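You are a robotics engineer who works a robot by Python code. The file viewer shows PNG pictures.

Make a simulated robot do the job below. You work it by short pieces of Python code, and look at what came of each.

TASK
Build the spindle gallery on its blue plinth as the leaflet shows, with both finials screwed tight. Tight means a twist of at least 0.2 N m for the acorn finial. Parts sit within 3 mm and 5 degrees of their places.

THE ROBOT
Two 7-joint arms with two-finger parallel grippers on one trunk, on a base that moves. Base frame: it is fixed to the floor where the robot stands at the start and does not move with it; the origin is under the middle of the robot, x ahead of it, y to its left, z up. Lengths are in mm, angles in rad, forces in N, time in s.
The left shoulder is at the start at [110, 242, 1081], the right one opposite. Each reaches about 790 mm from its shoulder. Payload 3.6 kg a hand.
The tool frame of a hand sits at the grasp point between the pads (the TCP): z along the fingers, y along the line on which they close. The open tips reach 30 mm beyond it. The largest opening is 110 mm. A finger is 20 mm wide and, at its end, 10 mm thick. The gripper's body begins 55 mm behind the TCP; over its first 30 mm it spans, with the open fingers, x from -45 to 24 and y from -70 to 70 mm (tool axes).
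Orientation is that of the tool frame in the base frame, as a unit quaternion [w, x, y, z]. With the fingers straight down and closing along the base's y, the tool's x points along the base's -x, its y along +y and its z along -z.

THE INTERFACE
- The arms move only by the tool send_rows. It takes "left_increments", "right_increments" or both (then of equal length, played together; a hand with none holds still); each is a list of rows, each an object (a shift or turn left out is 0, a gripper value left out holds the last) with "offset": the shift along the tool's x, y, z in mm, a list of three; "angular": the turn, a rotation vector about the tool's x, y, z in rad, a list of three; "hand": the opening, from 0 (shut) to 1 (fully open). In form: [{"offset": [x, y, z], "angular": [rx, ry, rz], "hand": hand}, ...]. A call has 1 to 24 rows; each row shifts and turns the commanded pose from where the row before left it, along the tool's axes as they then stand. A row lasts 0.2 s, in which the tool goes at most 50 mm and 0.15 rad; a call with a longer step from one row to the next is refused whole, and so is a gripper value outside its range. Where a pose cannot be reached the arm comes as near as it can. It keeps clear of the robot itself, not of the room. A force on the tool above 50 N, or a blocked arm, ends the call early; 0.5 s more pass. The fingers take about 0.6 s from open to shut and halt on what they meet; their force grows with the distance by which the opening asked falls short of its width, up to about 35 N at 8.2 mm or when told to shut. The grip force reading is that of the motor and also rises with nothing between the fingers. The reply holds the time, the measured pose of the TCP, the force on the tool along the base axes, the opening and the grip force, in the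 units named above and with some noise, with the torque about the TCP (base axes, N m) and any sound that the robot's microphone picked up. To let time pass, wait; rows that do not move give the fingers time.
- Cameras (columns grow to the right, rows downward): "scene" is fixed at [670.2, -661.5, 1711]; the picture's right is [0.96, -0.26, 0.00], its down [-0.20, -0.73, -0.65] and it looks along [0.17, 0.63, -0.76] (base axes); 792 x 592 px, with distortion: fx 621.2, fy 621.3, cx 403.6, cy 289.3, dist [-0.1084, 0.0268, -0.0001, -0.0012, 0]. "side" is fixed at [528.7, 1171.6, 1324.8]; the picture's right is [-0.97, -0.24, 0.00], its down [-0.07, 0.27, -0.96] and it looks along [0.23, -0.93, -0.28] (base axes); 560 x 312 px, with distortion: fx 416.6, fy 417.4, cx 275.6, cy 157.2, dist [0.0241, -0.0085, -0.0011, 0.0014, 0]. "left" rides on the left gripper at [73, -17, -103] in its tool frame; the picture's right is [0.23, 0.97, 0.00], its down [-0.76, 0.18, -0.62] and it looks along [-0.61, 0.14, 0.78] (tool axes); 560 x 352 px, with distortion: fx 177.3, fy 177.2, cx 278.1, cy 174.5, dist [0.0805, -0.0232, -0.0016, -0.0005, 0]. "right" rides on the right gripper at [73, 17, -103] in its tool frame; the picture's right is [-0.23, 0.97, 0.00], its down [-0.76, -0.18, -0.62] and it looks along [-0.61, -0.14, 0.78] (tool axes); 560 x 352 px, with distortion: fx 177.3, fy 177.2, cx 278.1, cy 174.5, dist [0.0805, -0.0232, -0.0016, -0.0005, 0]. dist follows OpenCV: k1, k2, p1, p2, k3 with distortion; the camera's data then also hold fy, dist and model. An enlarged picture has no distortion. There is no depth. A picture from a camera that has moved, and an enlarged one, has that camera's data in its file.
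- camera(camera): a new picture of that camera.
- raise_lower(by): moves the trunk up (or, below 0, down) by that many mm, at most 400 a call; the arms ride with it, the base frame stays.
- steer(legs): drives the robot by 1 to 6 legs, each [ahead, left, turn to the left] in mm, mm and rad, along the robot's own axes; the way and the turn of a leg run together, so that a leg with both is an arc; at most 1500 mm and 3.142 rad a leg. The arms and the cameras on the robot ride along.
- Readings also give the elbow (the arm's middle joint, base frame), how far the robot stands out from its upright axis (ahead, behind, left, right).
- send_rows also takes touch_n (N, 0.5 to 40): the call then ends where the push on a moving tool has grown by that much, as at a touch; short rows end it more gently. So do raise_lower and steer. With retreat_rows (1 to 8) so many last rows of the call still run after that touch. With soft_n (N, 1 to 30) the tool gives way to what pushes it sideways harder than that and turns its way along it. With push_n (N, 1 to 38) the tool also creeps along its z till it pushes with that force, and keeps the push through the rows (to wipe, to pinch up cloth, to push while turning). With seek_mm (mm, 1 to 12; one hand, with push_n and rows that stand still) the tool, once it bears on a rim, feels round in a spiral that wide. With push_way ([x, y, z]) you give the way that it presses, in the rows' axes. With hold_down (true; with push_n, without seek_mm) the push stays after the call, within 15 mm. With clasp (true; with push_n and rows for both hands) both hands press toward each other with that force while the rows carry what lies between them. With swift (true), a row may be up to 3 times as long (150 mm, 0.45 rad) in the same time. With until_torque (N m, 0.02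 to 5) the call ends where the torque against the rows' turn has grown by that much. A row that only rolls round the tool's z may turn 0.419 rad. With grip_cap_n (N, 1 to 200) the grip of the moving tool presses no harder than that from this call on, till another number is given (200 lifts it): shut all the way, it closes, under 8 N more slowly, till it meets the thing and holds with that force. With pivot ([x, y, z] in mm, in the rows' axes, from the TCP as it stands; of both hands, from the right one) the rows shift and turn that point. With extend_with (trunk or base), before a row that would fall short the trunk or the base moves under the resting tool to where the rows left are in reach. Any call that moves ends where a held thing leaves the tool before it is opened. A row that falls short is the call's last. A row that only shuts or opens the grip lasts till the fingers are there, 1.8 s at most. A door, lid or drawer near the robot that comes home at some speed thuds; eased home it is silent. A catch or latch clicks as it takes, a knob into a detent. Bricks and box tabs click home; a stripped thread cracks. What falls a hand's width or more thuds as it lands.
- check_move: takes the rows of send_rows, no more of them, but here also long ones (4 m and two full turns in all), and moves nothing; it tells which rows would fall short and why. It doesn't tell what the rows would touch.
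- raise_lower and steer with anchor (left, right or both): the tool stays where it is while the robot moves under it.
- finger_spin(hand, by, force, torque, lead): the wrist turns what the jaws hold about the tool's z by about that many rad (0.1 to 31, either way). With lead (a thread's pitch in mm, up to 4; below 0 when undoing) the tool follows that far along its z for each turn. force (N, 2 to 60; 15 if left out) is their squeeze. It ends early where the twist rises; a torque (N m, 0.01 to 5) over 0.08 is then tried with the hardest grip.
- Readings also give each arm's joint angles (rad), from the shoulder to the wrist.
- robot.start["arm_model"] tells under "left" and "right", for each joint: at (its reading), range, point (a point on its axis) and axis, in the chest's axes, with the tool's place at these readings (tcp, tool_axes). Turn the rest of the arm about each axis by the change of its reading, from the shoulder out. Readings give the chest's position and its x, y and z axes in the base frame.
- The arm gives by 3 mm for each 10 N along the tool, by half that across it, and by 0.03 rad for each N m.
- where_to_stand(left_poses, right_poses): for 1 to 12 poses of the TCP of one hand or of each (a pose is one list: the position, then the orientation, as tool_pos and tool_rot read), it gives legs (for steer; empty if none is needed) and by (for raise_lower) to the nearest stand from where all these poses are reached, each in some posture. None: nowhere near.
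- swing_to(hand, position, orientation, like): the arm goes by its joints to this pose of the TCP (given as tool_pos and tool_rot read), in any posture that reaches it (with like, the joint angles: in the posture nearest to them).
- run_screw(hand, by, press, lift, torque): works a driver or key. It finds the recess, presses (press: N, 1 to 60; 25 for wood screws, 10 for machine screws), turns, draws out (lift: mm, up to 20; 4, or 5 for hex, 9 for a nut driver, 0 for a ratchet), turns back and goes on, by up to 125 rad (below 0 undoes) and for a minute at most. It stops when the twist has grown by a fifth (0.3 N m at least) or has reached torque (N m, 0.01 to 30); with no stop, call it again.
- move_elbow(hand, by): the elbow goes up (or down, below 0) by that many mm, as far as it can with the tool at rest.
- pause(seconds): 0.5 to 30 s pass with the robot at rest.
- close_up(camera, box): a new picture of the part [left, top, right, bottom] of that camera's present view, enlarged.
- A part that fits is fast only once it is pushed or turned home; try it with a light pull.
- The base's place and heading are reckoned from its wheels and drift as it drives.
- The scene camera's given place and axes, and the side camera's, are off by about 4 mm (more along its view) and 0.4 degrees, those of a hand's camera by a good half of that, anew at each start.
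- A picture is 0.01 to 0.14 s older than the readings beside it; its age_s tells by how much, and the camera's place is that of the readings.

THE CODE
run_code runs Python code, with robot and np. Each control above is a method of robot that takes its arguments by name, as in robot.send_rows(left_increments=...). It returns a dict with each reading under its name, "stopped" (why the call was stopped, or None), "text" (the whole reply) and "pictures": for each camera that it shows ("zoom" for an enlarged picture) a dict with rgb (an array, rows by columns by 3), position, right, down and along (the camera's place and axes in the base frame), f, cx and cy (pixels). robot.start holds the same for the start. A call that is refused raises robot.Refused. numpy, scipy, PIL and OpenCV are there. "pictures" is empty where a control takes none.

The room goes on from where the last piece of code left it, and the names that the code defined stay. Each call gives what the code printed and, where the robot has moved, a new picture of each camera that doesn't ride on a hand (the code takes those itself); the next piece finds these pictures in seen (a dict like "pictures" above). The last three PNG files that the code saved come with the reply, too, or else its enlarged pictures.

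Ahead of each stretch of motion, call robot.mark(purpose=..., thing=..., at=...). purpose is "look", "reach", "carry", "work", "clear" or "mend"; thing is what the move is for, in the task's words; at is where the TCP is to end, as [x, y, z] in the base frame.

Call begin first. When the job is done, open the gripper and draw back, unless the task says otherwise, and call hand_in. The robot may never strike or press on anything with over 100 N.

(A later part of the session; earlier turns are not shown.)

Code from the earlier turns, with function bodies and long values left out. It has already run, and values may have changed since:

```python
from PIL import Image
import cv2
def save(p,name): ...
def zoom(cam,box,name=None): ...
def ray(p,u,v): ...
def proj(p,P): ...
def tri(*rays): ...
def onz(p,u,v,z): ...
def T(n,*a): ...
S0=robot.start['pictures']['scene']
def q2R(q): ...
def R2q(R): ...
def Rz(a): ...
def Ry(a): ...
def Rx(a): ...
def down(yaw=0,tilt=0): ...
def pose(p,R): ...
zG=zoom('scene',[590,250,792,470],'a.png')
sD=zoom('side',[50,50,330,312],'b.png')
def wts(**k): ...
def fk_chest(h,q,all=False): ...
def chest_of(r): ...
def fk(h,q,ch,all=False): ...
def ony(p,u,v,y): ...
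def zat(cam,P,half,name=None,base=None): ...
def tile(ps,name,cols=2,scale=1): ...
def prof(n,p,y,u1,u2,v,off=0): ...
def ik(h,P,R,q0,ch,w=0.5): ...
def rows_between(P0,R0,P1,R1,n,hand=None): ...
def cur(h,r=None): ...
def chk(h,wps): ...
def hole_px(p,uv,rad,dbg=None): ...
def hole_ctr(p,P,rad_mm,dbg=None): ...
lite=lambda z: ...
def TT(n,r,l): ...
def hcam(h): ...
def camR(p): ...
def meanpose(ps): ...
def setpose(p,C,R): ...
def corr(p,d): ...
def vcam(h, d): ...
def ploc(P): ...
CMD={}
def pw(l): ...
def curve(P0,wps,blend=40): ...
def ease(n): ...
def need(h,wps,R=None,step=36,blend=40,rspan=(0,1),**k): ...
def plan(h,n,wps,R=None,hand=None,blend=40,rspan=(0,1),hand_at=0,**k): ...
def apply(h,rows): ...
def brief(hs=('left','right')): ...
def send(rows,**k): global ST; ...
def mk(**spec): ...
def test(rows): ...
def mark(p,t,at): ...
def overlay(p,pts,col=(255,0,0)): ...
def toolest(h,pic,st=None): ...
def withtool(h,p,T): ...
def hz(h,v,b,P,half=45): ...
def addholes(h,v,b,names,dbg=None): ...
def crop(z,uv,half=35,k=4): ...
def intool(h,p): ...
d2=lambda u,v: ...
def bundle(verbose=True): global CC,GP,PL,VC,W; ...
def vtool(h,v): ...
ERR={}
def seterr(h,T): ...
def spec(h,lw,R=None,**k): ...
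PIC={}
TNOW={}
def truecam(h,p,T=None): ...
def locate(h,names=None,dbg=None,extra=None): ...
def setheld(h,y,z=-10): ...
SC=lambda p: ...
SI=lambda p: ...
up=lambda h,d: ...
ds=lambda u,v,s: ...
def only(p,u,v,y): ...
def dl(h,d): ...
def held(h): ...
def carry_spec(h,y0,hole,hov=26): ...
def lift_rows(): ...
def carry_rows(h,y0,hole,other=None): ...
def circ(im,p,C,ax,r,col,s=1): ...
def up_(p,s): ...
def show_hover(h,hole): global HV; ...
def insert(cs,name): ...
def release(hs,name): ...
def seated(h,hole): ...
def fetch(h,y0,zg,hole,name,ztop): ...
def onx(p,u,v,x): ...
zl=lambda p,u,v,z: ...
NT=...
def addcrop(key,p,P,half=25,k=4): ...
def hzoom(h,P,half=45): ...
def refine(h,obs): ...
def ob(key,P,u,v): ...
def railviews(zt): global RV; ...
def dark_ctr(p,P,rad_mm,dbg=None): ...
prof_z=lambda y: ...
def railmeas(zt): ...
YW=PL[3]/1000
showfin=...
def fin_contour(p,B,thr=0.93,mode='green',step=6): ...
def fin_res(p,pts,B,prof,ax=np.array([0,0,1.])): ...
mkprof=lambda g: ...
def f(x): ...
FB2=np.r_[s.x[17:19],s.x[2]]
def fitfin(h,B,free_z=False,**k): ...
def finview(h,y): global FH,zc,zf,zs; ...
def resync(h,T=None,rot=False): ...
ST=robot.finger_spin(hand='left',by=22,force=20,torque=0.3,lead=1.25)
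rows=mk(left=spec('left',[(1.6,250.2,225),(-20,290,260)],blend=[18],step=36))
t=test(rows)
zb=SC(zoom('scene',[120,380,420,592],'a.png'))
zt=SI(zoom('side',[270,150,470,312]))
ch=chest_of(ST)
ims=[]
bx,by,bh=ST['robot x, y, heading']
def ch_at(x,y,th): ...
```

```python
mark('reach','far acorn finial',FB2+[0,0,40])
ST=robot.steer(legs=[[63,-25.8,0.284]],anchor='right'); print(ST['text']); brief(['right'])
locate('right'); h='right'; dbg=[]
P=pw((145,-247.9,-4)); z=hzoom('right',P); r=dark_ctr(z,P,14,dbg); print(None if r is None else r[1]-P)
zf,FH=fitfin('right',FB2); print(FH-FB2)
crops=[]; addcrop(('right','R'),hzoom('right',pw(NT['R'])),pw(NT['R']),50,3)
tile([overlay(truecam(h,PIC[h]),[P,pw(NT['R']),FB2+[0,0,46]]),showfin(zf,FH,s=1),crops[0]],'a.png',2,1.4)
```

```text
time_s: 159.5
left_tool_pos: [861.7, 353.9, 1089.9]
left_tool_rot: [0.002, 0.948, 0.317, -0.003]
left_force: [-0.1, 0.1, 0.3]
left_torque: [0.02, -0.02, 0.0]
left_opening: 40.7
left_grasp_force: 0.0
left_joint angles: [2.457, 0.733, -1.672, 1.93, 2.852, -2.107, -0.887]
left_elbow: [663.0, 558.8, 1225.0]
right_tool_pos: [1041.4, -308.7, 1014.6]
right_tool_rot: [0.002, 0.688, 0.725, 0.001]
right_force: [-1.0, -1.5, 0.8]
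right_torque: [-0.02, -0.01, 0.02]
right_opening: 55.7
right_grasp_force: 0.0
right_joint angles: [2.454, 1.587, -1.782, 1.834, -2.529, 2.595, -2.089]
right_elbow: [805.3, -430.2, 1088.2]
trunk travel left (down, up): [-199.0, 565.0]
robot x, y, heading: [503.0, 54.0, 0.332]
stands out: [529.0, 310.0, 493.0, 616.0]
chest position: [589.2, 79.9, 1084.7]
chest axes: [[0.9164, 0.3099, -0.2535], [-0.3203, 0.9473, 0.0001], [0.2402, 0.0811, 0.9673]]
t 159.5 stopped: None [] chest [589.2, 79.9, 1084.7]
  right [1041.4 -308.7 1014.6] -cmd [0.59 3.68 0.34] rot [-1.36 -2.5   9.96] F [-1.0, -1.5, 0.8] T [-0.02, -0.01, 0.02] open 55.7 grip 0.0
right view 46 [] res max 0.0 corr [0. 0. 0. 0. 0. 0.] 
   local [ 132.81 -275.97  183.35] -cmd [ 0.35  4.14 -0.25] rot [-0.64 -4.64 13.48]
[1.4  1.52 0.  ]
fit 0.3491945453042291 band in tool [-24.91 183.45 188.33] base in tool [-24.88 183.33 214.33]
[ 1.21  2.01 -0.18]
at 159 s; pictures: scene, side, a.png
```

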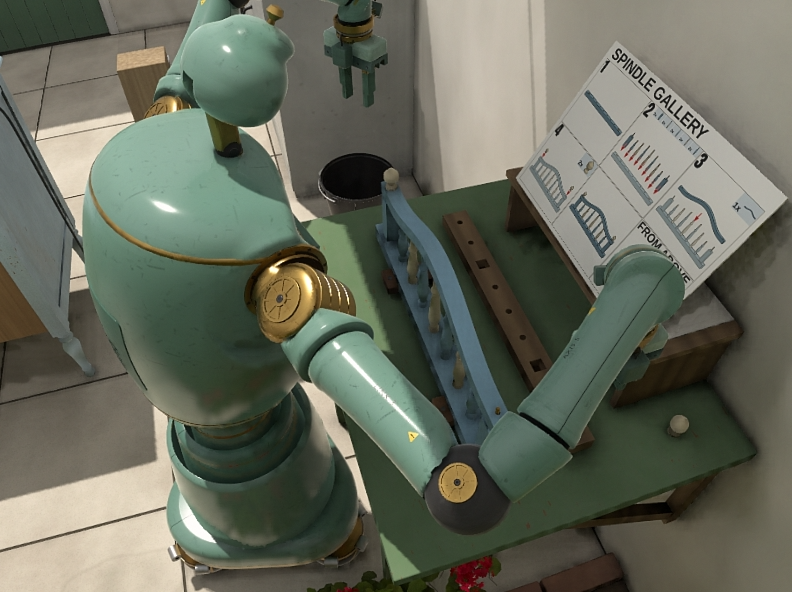

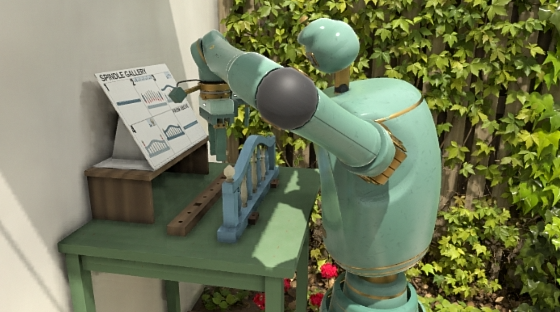

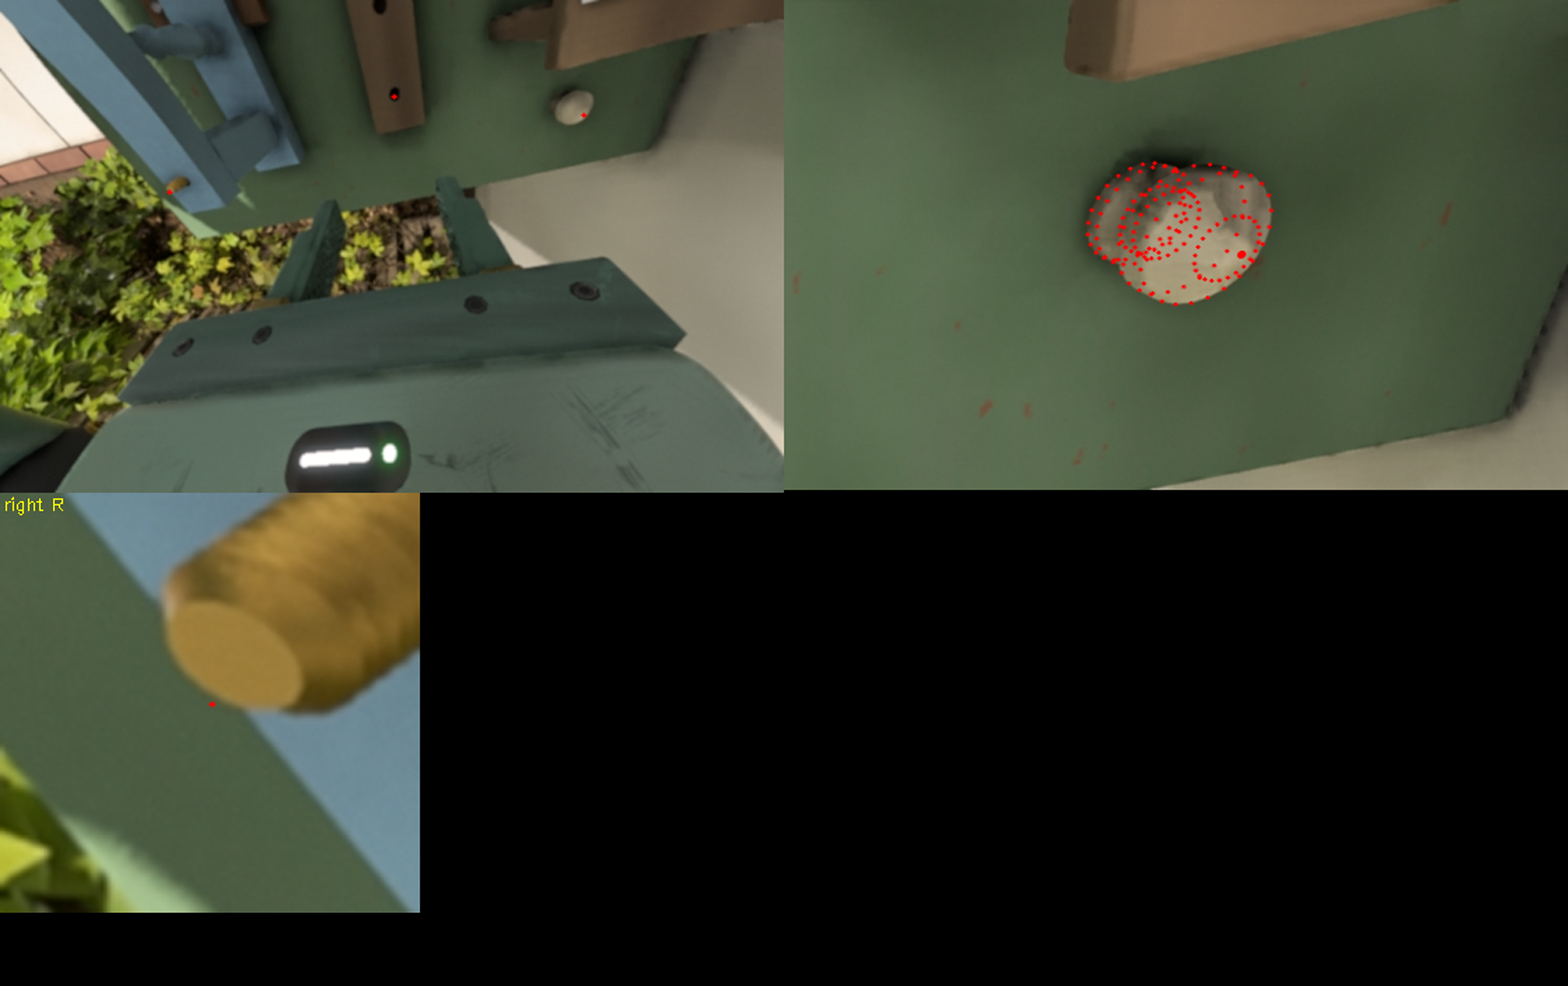

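```python
DR=np.array([1.3,1.7,0.])   # robot's reckoning minus the scene model
_toolest=toolest
def toolest(h,pic,st=None):
    P,R=_toolest(h,pic,st); return P-DR,R
locate('right')
CMD[h][1]=Rz(0.008)@CMD[h][1]; CMD[h][0]=TNOW[h][0]-np.array([-1.5,.2,.4])+DR; ERR[h]=(np.array([-1.5,.2,.8])-DR,np.eye(3))
f2=ploc(FB2); R2_=down(YW+np.radians(100))
rows={h:plan(h,24,**spec(h,[(235,-322,178),(f2[0],f2[1]-2,150),(f2[0],f2[1],105)],R2_,hand=50,blend=[50,30]))}; t=test(rows); print(t)
t2=robot.check_move(right_increments=rows_between(*CMD[h],pw((235,-322,178)),down(YW+np.pi),2)+rows_between(pw((235,-322,178)),down(YW+np.pi),FB2+[3,2,135],R2_,2)+rows_between(FB2+[3,2,135],R2_,FB2+[3,2,38],R2_,2))['text']; print(t2)
if t.startswith('every') and t2.startswith('every'):
    send(rows); print(ploc(ST['right_elbow']),ST['right_joint angles']); locate(h); zf,FH=fitfin(h,FB2); print(FH-FB2)
    tile([overlay(truecam(h,PIC[h]),[pw((230,-237,117)),pw((430,-238,117))]),showfin(zf,FH,s=1)],'a.png',2,1.4)
```

```text
right view 47 [] res max 0.0 corr [0. 0. 0. 0. 0. 0.] 
   local [ 131.44 -277.62  183.35] -cmd [-0.95  2.44 -0.25] rot [-0.64 -4.64 13.48]
every row is in reach
every row is in reach
t 164.6 stopped: None ["right joints allow a turn about the tool's z of: [2.443, -3.84]"] chest [589.2, 79.9, 1084.8]
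  right [1226.3 -322.   936.6] -cmd [-1.82  2.19  1.74] rot [0.   0.   5.08] F [-0.4, -0.7, 0.4] T [-0.01, 0.02, 0.02] open 50.4 grip 0.0
[  30.25 -289.38  259.24] [1.869, 1.035, -1.449, 0.819, -2.384, 2.105, 0.735]
right view 48 [] res max 0.0 corr [0. 0. 0. 0. 0. 0.] 
   local [ 315.26 -298.68  105.09] -cmd [-3.77  0.29  0.89] rot [   -3.12    -0.78 -2962.23]
fit 0.2306805790143187 band in tool [  0.89   0.43 109.31] base in tool [  0.89   0.37 135.31]
[-1.41  0.74 -0.29]
at 165 s; pictures: scene, side, a.png
```

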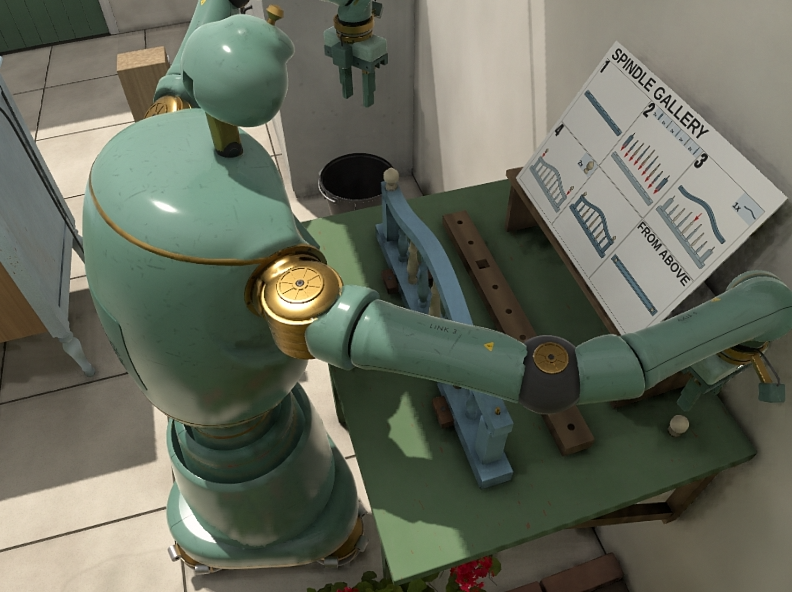

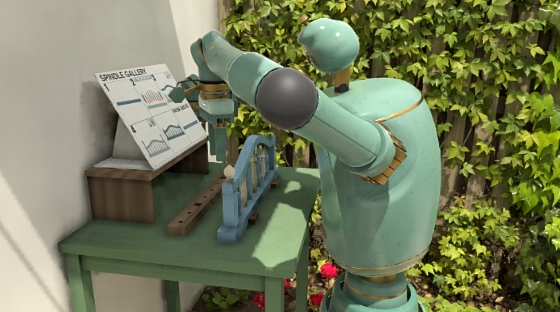

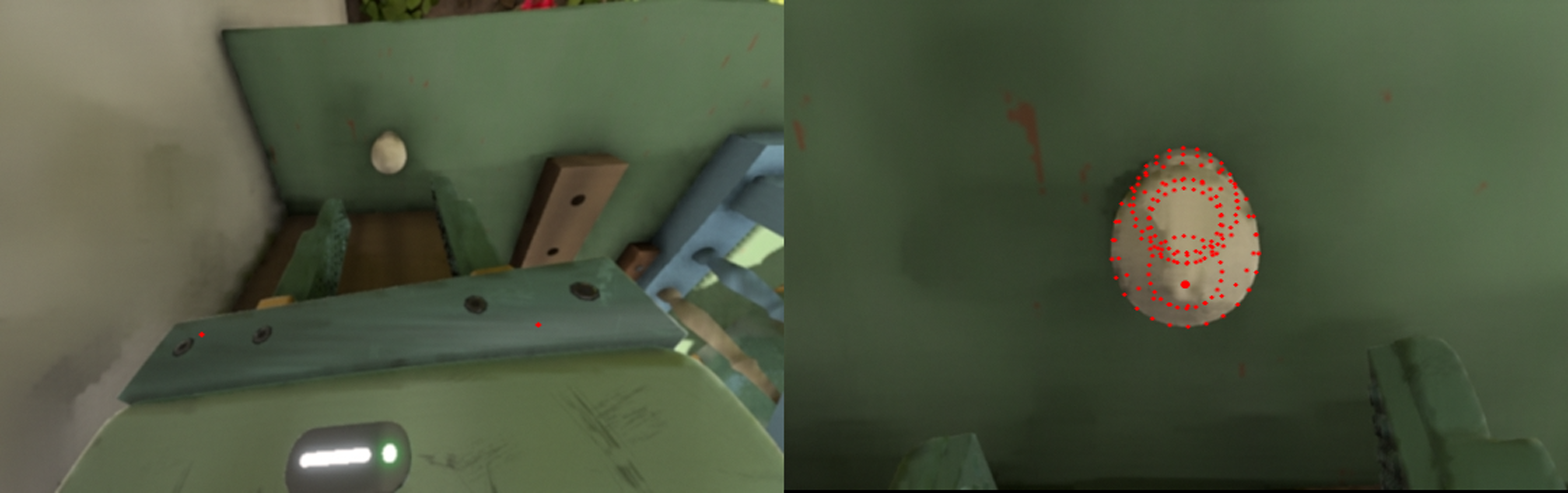

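```python
P,R=TNOW[h]; d=FH-P; print(d)
send(mk(right=dict(wps=[CMD[h][0]+[d[0],d[1],-95]],step=24))); print(ploc(ST['right_elbow'])); locate(h); zf,FH=fitfin(h,FB2); print(FH-FB2)
P,R=TNOW[h]; zc=SC(zat('scene',FB2+[0,0,60],70)); im=showfin(zc,FB2,s=1)
for sx in(-1,1):
    for sy in(-1,1): circ(im,zc,P+R@np.array([sx*9.9,sy*26.4,29.6]),[0,0,1],.1,(255,255,0),1)
tile([showfin(zf,FH),im],'a.png',1)
```

```text
[  -0.45   -1.04 -135.31]
t 166.3 stopped: None ["right joints allow a turn about the tool's z of: [2.269, -3.84]"] chest [589.3, 79.9, 1084.8]
  right [1227.6 -323.5  840.2] -cmd [-0.07  1.73  0.34] rot [-4.07 -1.86  2.27] F [0.4, -0.7, -0.3] T [0.01, 0.03, 0.01] open 50.4 grip 0.0
[  28.75 -289.53  216.84]
right view 49 [] res max 0.0 corr [0. 0. 0. 0. 0. 0.] 
   local [ 316.16 -300.58    9.25] -cmd [-2.34 -0.53  0.05] rot [   -0.52    -5.68 -2963.74]
fit 0.48106603286976224 band in tool [-0.05  1.1  14.76] base in tool [-0.15  1.08 40.76]
[-1.07 -0.32 -1.58]
at 166 s; pictures: scene, side, a.png
```

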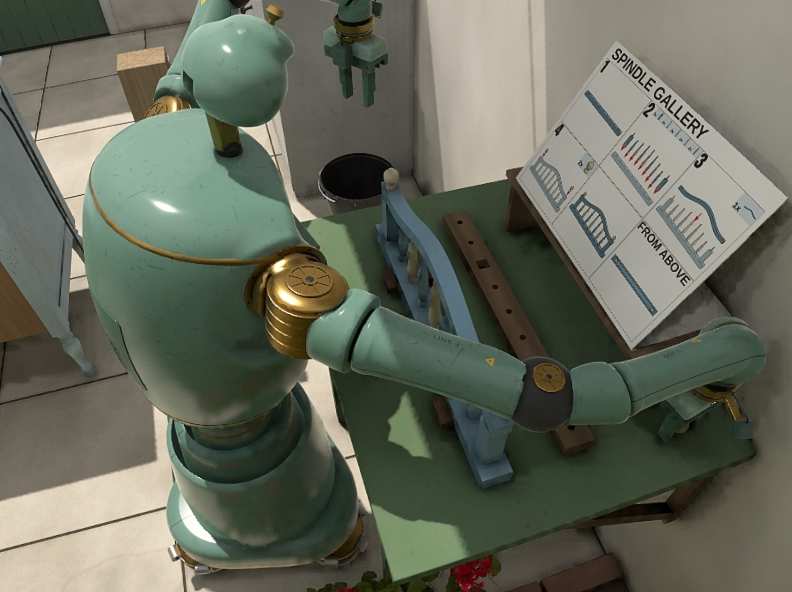

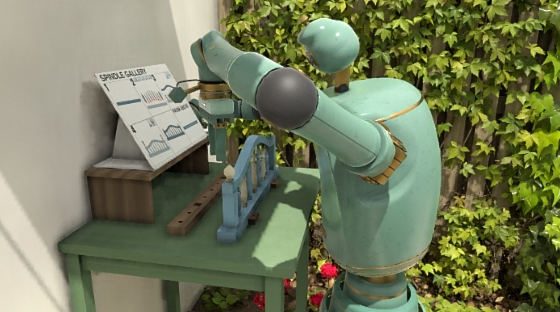

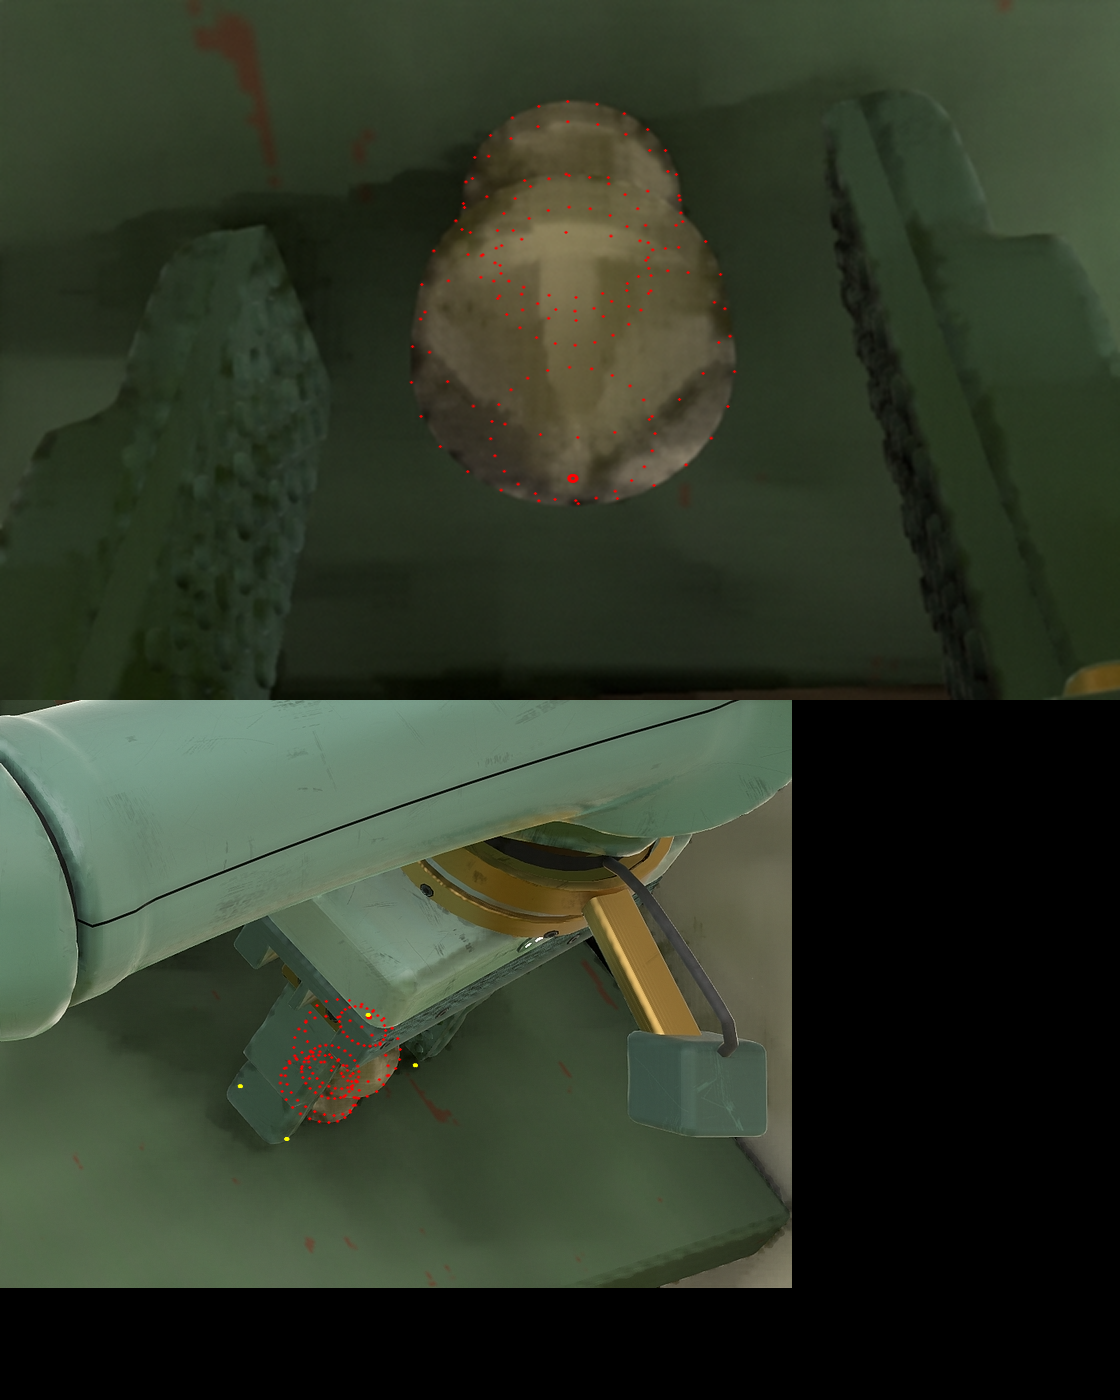

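```python
send({h:[{'offset':[.2,1.0,0],'hand':36/110},{'hand':0.0},{}]})
ERR[h]=(np.array([-2.8,-.8,.8]),np.eye(3))
RS2=down(YW+np.radians(100)+2.4)
rows={h:plan(h,24,**spec(h,[(315,-303,115),(60,-258,200),(0,-250,200),(0,-250,183)],RS2,blend=[35,30,14],rspan=(.2,.98)))}; t=test(rows); print(t)
if t.startswith('every') and 24<ST['right_opening']<29 and ST['right_grasp_force']>30:
    mark('carry','far acorn finial',pw((0,-250,168))); send(rows); print(ploc(ST['right_elbow']),ST['right_joint angles']); locate(h)
    P,R=TNOW[h]; FH=P+R@np.array([0,0,39.8]); zf=hzoom(h,FH+[0,0,10],65); zs=SI(zat('side',pw((5,-250,150)),30)); zc=SC(zat('scene',pw((-5,-250,150)),50)); print(ploc(FH))
    ims=[]
    for p,s_ in((zf,2),(zs,2),(zc,1)):
        im=showfin(p,FH,s=s_); circ(im,p,pw((0,-250,136)),[0,0,1],2,(0,255,0),s_); circ(im,p,pw((0,-250,124)),[0,0,1],3.5,(0,255,0),s_); ims.append(im)
    tile(ims[:2],'a.png',1); tile(ims[2:],'b.png',1)
```

```text
t 167.2 stopped: None ["right joints allow a turn about the tool's z of: [2.269, -3.84]"] chest [589.3, 79.9, 1084.7]
  right [1226.6 -324.7  841.1] -cmd [-0.13  0.94  1.24] rot [-4.07 -1.86  2.27] F [0.4, -0.7, 0.1] T [-0.01, -0.01, 0.02] open 26.0 grip 35.0
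every row is in reach
t 172.5 stopped: None ["right joints allow a turn about the tool's z of: [4.363, -1.92]"] chest [589.1, 79.9, 1084.7]
  right [ 909.5 -285.8 1014.7] -cmd [-0.75  0.81  1.84] rot [-1.73 -1.    2.18] F [-0.3, -0.5, 0.4] T [0.02, 0.03, 0.01] open 26.0 grip 34.8
[-217.1  -407.83  273.04] [1.749, 1.943, -1.019, 2.32, -2.145, 2.431, -1.208]
right view 50 [] res max 0.0 corr [0. 0. 0. 0. 0. 0.] 
   local [  -0.21 -250.74  182.68] -cmd [-2.98 -1.55  0.48] rot [  -1.41   -1.05 -565.06]
[  -0.19 -250.81  142.88]
at 172 s; pictures: scene, side, a.png, b.png
```

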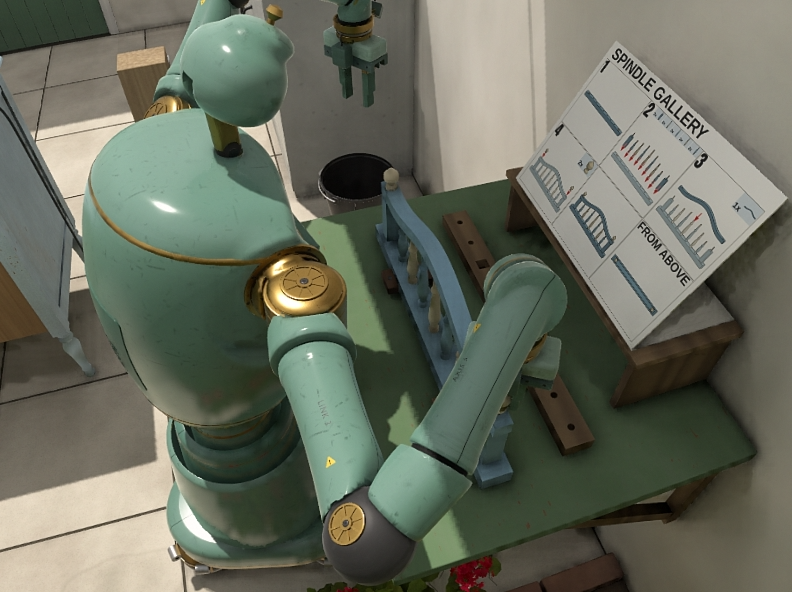

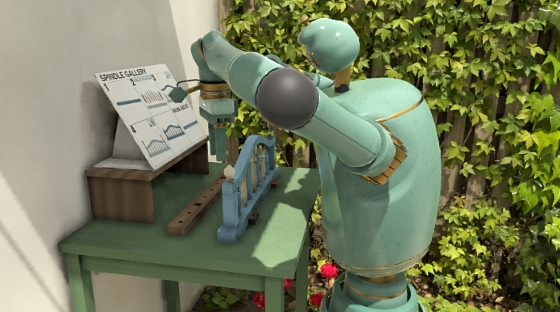

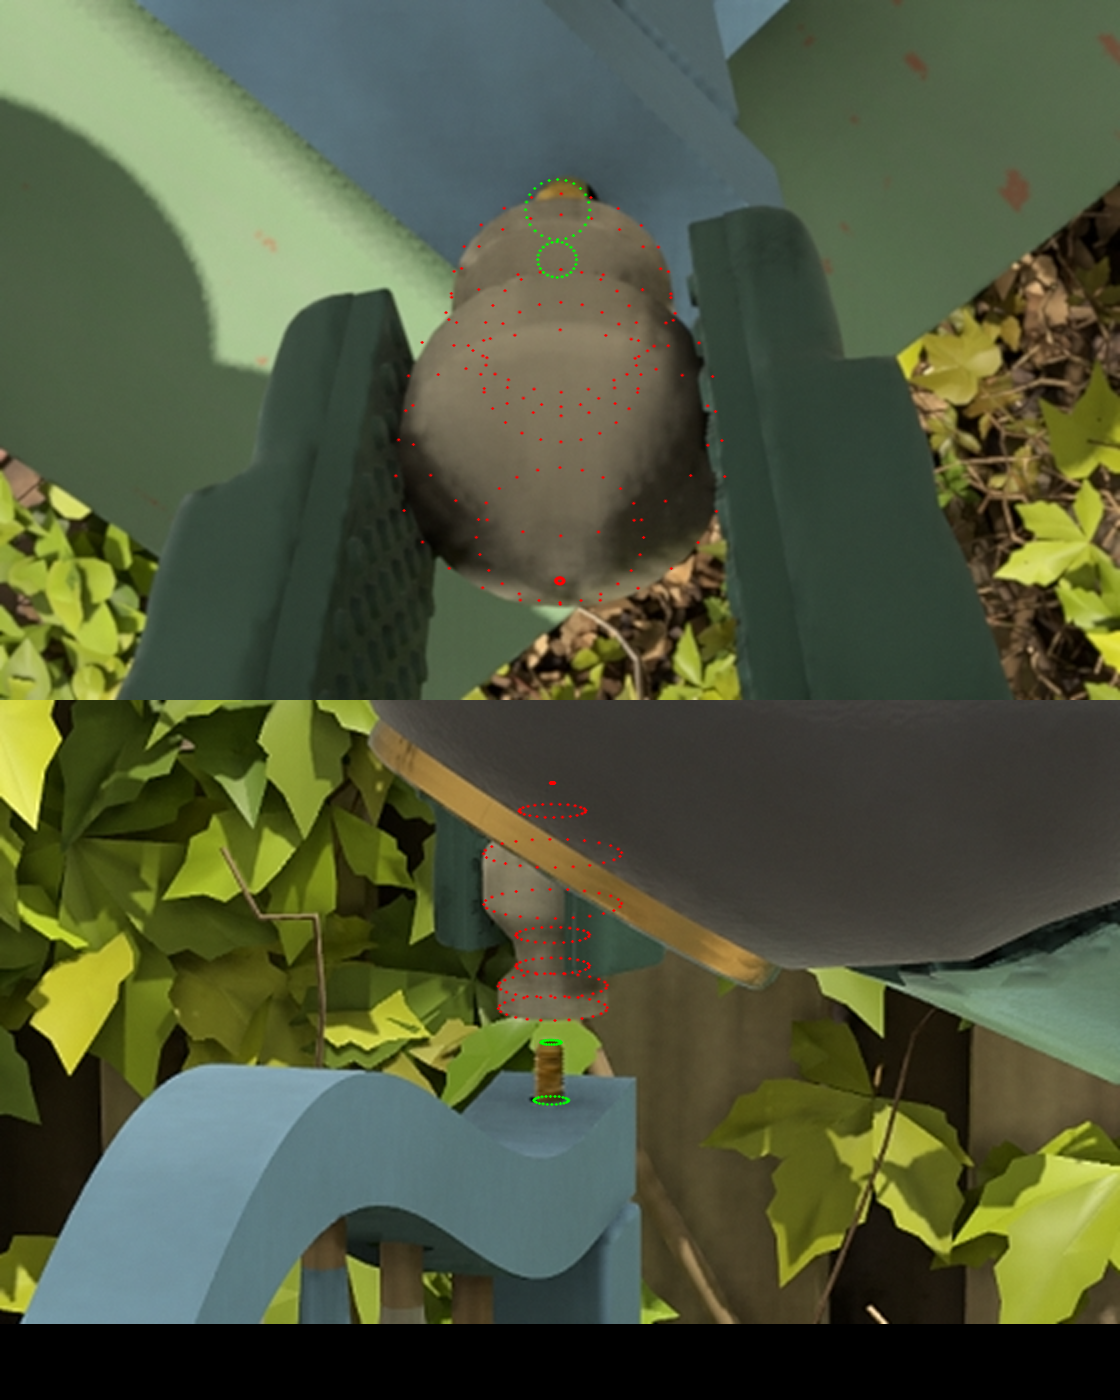

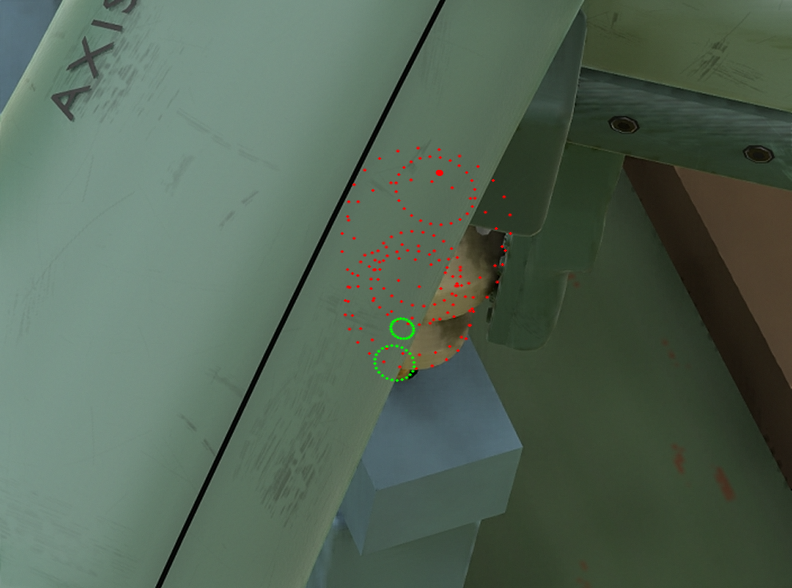

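```python
rows=plan(h,4,[dl(h,(.6,.7,-4)),dl(h,(.6,.7,-13))],blend=1)+[{'offset':[0,0,1.5]} for i in range(4)]
send({h:rows},touch_n=3); finview(h,-250); CMD[h][0][2]=TNOW[h][0][2]-.8
if ploc(FH)[2]<129.5:
    Image.open('a.png').save('c.png')
    mark('work','far acorn finial',pw((0,-250,164)))
    send({h:[{}]+[{'angular':[0,0,a]} for a in [.2]+[.4]*9+[.25]]},push_n=4,until_torque=.15); finview(h,-250); print(ploc(ST['right_elbow']),ST['right_joint angles'])
```

```text
t 174.3 stopped: stopped in row 7 (right hand): the force on the tool changed by as much as was asked; the commanded pose now lies on the row's line, as far along as the tool got ["right joints allow a turn about the tool's z of: [4.363, -1.92]", "stopped in row 7 (right hand): the force on the tool changed by as much as was asked; the commanded pose now lies on the row's line, as far along as the tool got"] chest [588.9, 79.9, 1084.8]
  right [ 909.4 -286.4  998. ] -cmd [-1.42 -0.51  4.14] rot [-2.73  0.74  0.44] F [-0.3, -0.4, 1.6] T [0.0, 0.02, 0.0] open 26.0 grip 34.4
right view 51 [] res max 0.0 corr [0. 0. 0. 0. 0. 0.] 
   local [   0.22 -250.74  167.43] -cmd [-3.13 -2.25  4.23] rot [  -2.19   -0.4  -566.34]
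base [   0.2  -250.83  127.93]
t 177.1 stopped: None ["right joints allow a turn about the tool's z of: [0.349, -5.934]"] chest [589.1, 80.0, 1084.7]
  right [ 908.3 -285.4  998.4] -cmd [-2.52  0.49  1.11] rot [-4.13  1.73  8.28] F [-0.6, -0.6, 1.9] T [-0.07, 0.02, 0.06] open 26.0 grip 34.7
right view 52 [] res max 0.0 corr [0. 0. 0. 0. 0. 0.] 
   local [  -0.54 -249.43  166.62] -cmd [-3.93 -0.97 -0.  ] rot [   0.88    4.35 1672.57]
base [  -0.67 -249.51  127.12]
[-201.49 -407.83  228.44] [2.154, 1.906, -1.379, 2.344, -2.41, 2.674, 2.69]
at 177 s; pictures: scene, side, c.png, a.png
```

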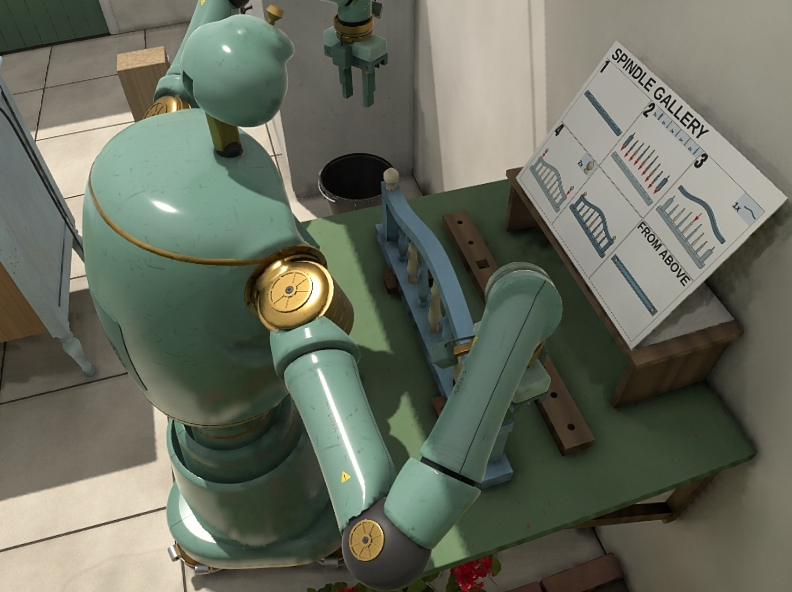

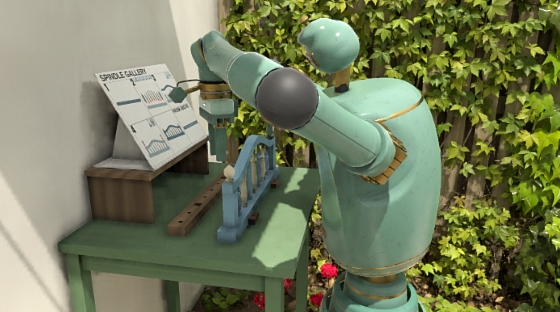

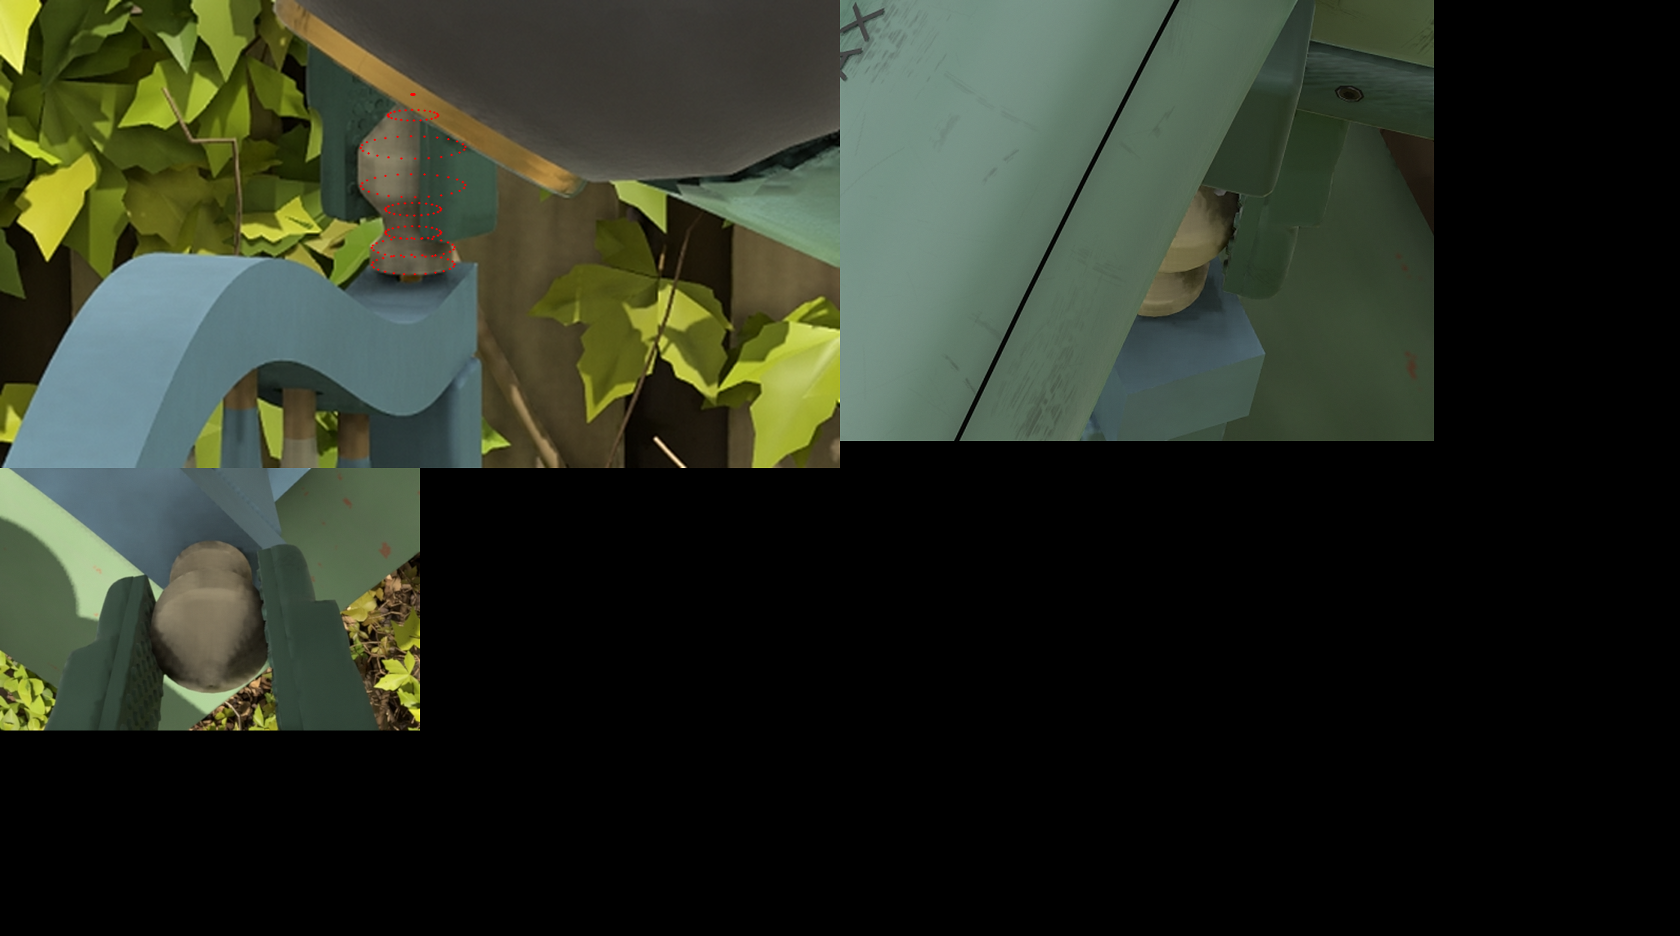

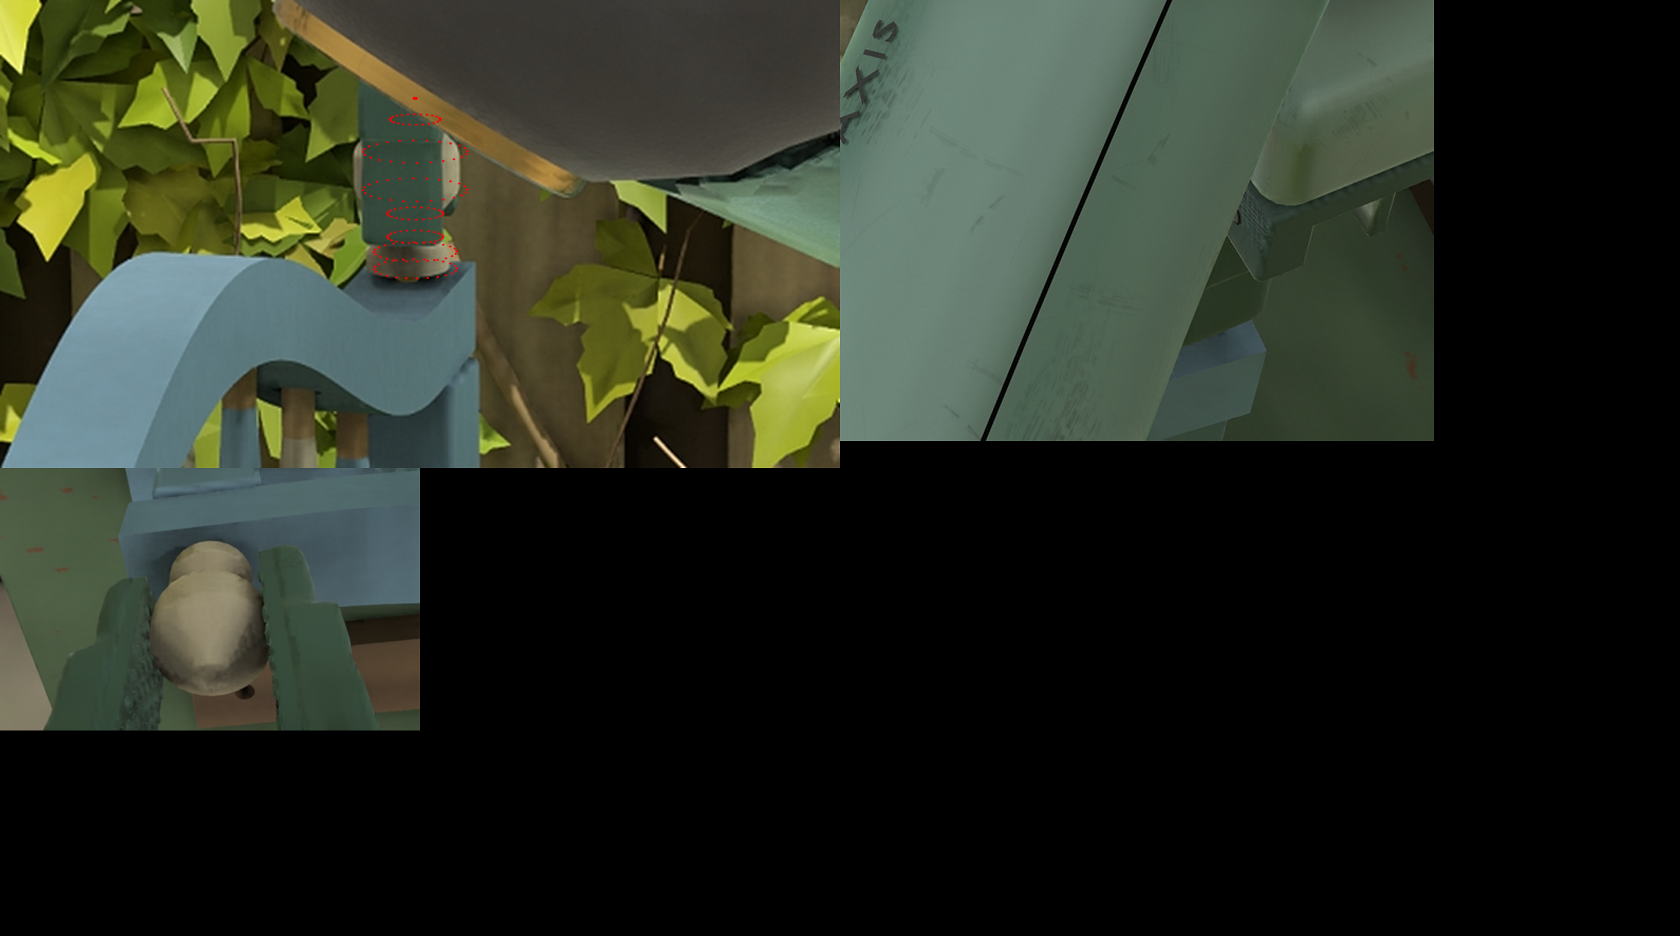

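```python
ST=robot.finger_spin(hand='right',by=26,force=20,torque=0.3,lead=1.0); print(ST['text']); finview('right',-250)
```

```text
time_s: 231.5
left_tool_pos: [861.6, 354.0, 1089.8]
left_tool_rot: [0.003, 0.948, 0.317, -0.003]
left_force: [-0.8, -1.0, 0.2]
left_mean force: [-0.27, -0.25, 0.01]
left_torque: [-0.02, 0.03, 0.01]
left_opening: 40.7
left_grasp_force: 0.1
left_joint angles: [2.456, 0.733, -1.672, 1.93, 2.852, -2.107, -0.887]
left_elbow: [663.0, 558.8, 1225.0]
right_tool_pos: [908.2, -285.2, 996.0]
right_tool_rot: [-0.004, -0.594, 0.804, -0.005]
right_force: [0.0, 0.9, 0.0]
right_mean force: [-0.06, 0.03, 0.35]
right_torque: [-0.02, 0.01, 0.03]
right_opening: 41.0
right_grasp_force: 0.1
right_joint angles: [0.796, 2.477, -0.677, 2.358, -1.337, 1.337, 1.922]
right_elbow: [653.8, -370.4, 1297.2]
trunk travel left (down, up): [-199.0, 564.0]
robot x, y, heading: [503.0, 54.0, 0.332]
stands out: [529.0, 310.0, 493.0, 523.0]
chest position: [589.0, 80.0, 1084.7]
chest axes: [[0.9164, 0.3099, -0.2534], [-0.3204, 0.9473, 0.0], [0.24, 0.0812, 0.9674]]
fingers rolled: 20.909
strokes: 9
stopped: the twist at the wrist rose to the torque asked for
right view 53 [] res max 0.0 corr [0. 0. 0. 0. 0. 0.] 
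   local [  -1.07 -249.45  163.88] -cmd [-4.46 -1.02 -2.74] rot [  -1.14   17.28 2804.5 ]
base [  -1.14 -249.93  124.38]
at 232 s; pictures: scene, side, a.png
```

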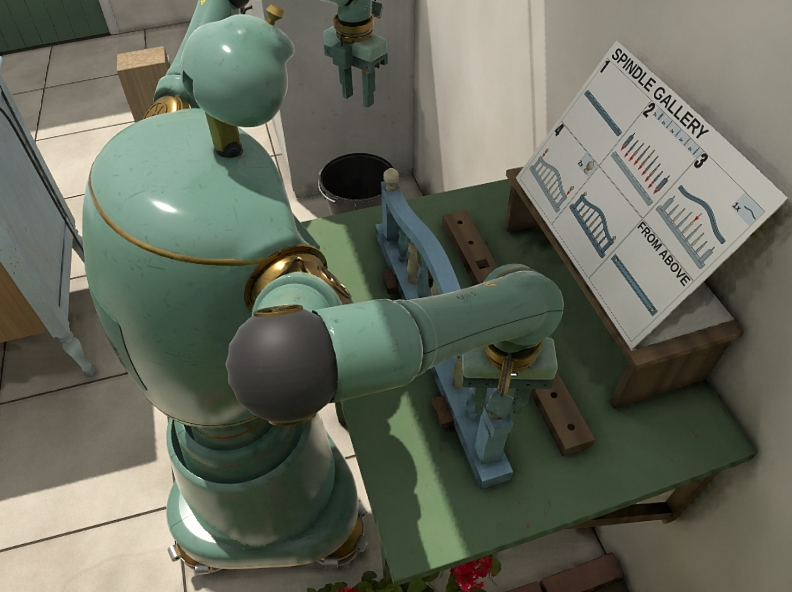

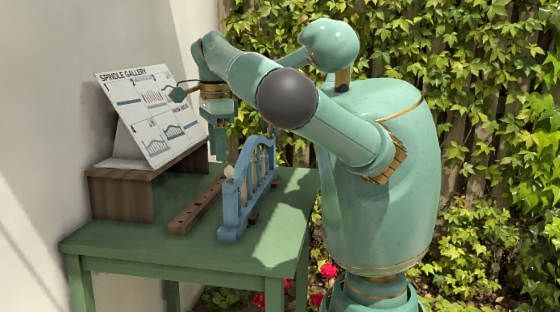

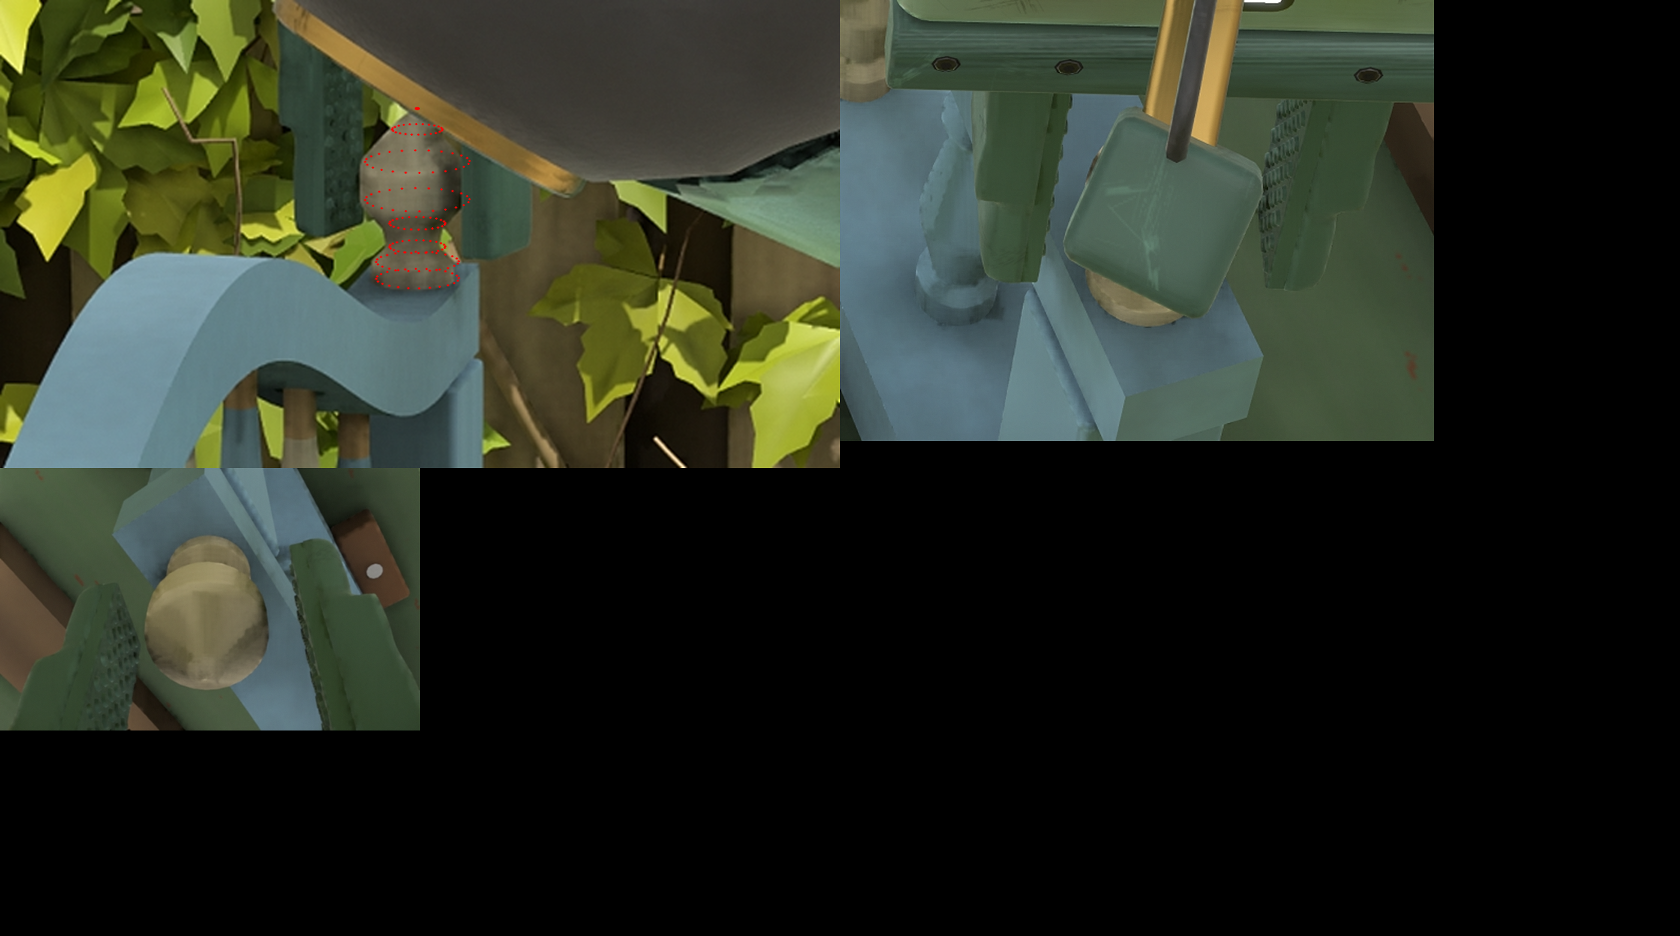

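```python
resync('right',TNOW['right'],rot=True)
rows=mk(right=spec('right',[(-.8,-249.6,228),(0,-370,270)],blend=[18],step=36,hand=80)); t=test(rows); print(t)
if t.startswith('every'):
    mark('clear','far acorn finial',pw((0,-370,270))); send(rows)
    za=SC(zoom('scene',[350,155,540,500])); save(za,'a.png')
    zs=SI(zoom('side',[200,120,300,250])); locate('left');locate('right')
    tile([zs,PIC['left'],PIC['right'],zat('side',pw((5,120,60)),50)],'b.png',2,1.4)
    ims=[]
    for y in (250,-250):
        B=pw((0,y,124))
        for p in (SI(zat('side',B+[5,0,15],30)),SC(zat('scene',B+[-5,0,15],40))):
            ims.append(cv2.resize(showfin(p,B,s=2),None,fx=700/p['rgb'].shape[1]/2,fy=700/p['rgb'].shape[1]/2,interpolation=cv2.INTER_AREA))
    tile(ims,'c.png',2)
```

```text
every row is in reach
t 233.7 stopped: None ["right joints allow a turn about the tool's z of: [1.745, -4.189]"] chest [589.0, 79.9, 1084.7]
  right [ 912.9 -406.2 1101.5] -cmd [-1.98  0.32  1.64] rot [-1.11 -3.55  0.29] F [-0.1, -0.2, 0.5] T [-0.02, 0.01, -0.01] open 80.1 grip 0.1
left view 54 [] res max 0.0 corr [0. 0. 0. 0. 0. 0.] 
   local [-22.13 390.75 259.95] -cmd [ -8.22 100.29   0.45] rot [  -8.76    0.4  -962.12]
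right view 55 [] res max 0.0 corr [0. 0. 0. 0. 0. 0.] 
   local [  -0.13 -370.28  270.02] -cmd [-2.92 -1.09  0.82] rot [  -5.08   16.23 2804.54]
at 234 s; pictures: scene, side, a.png, b.png, c.png
```

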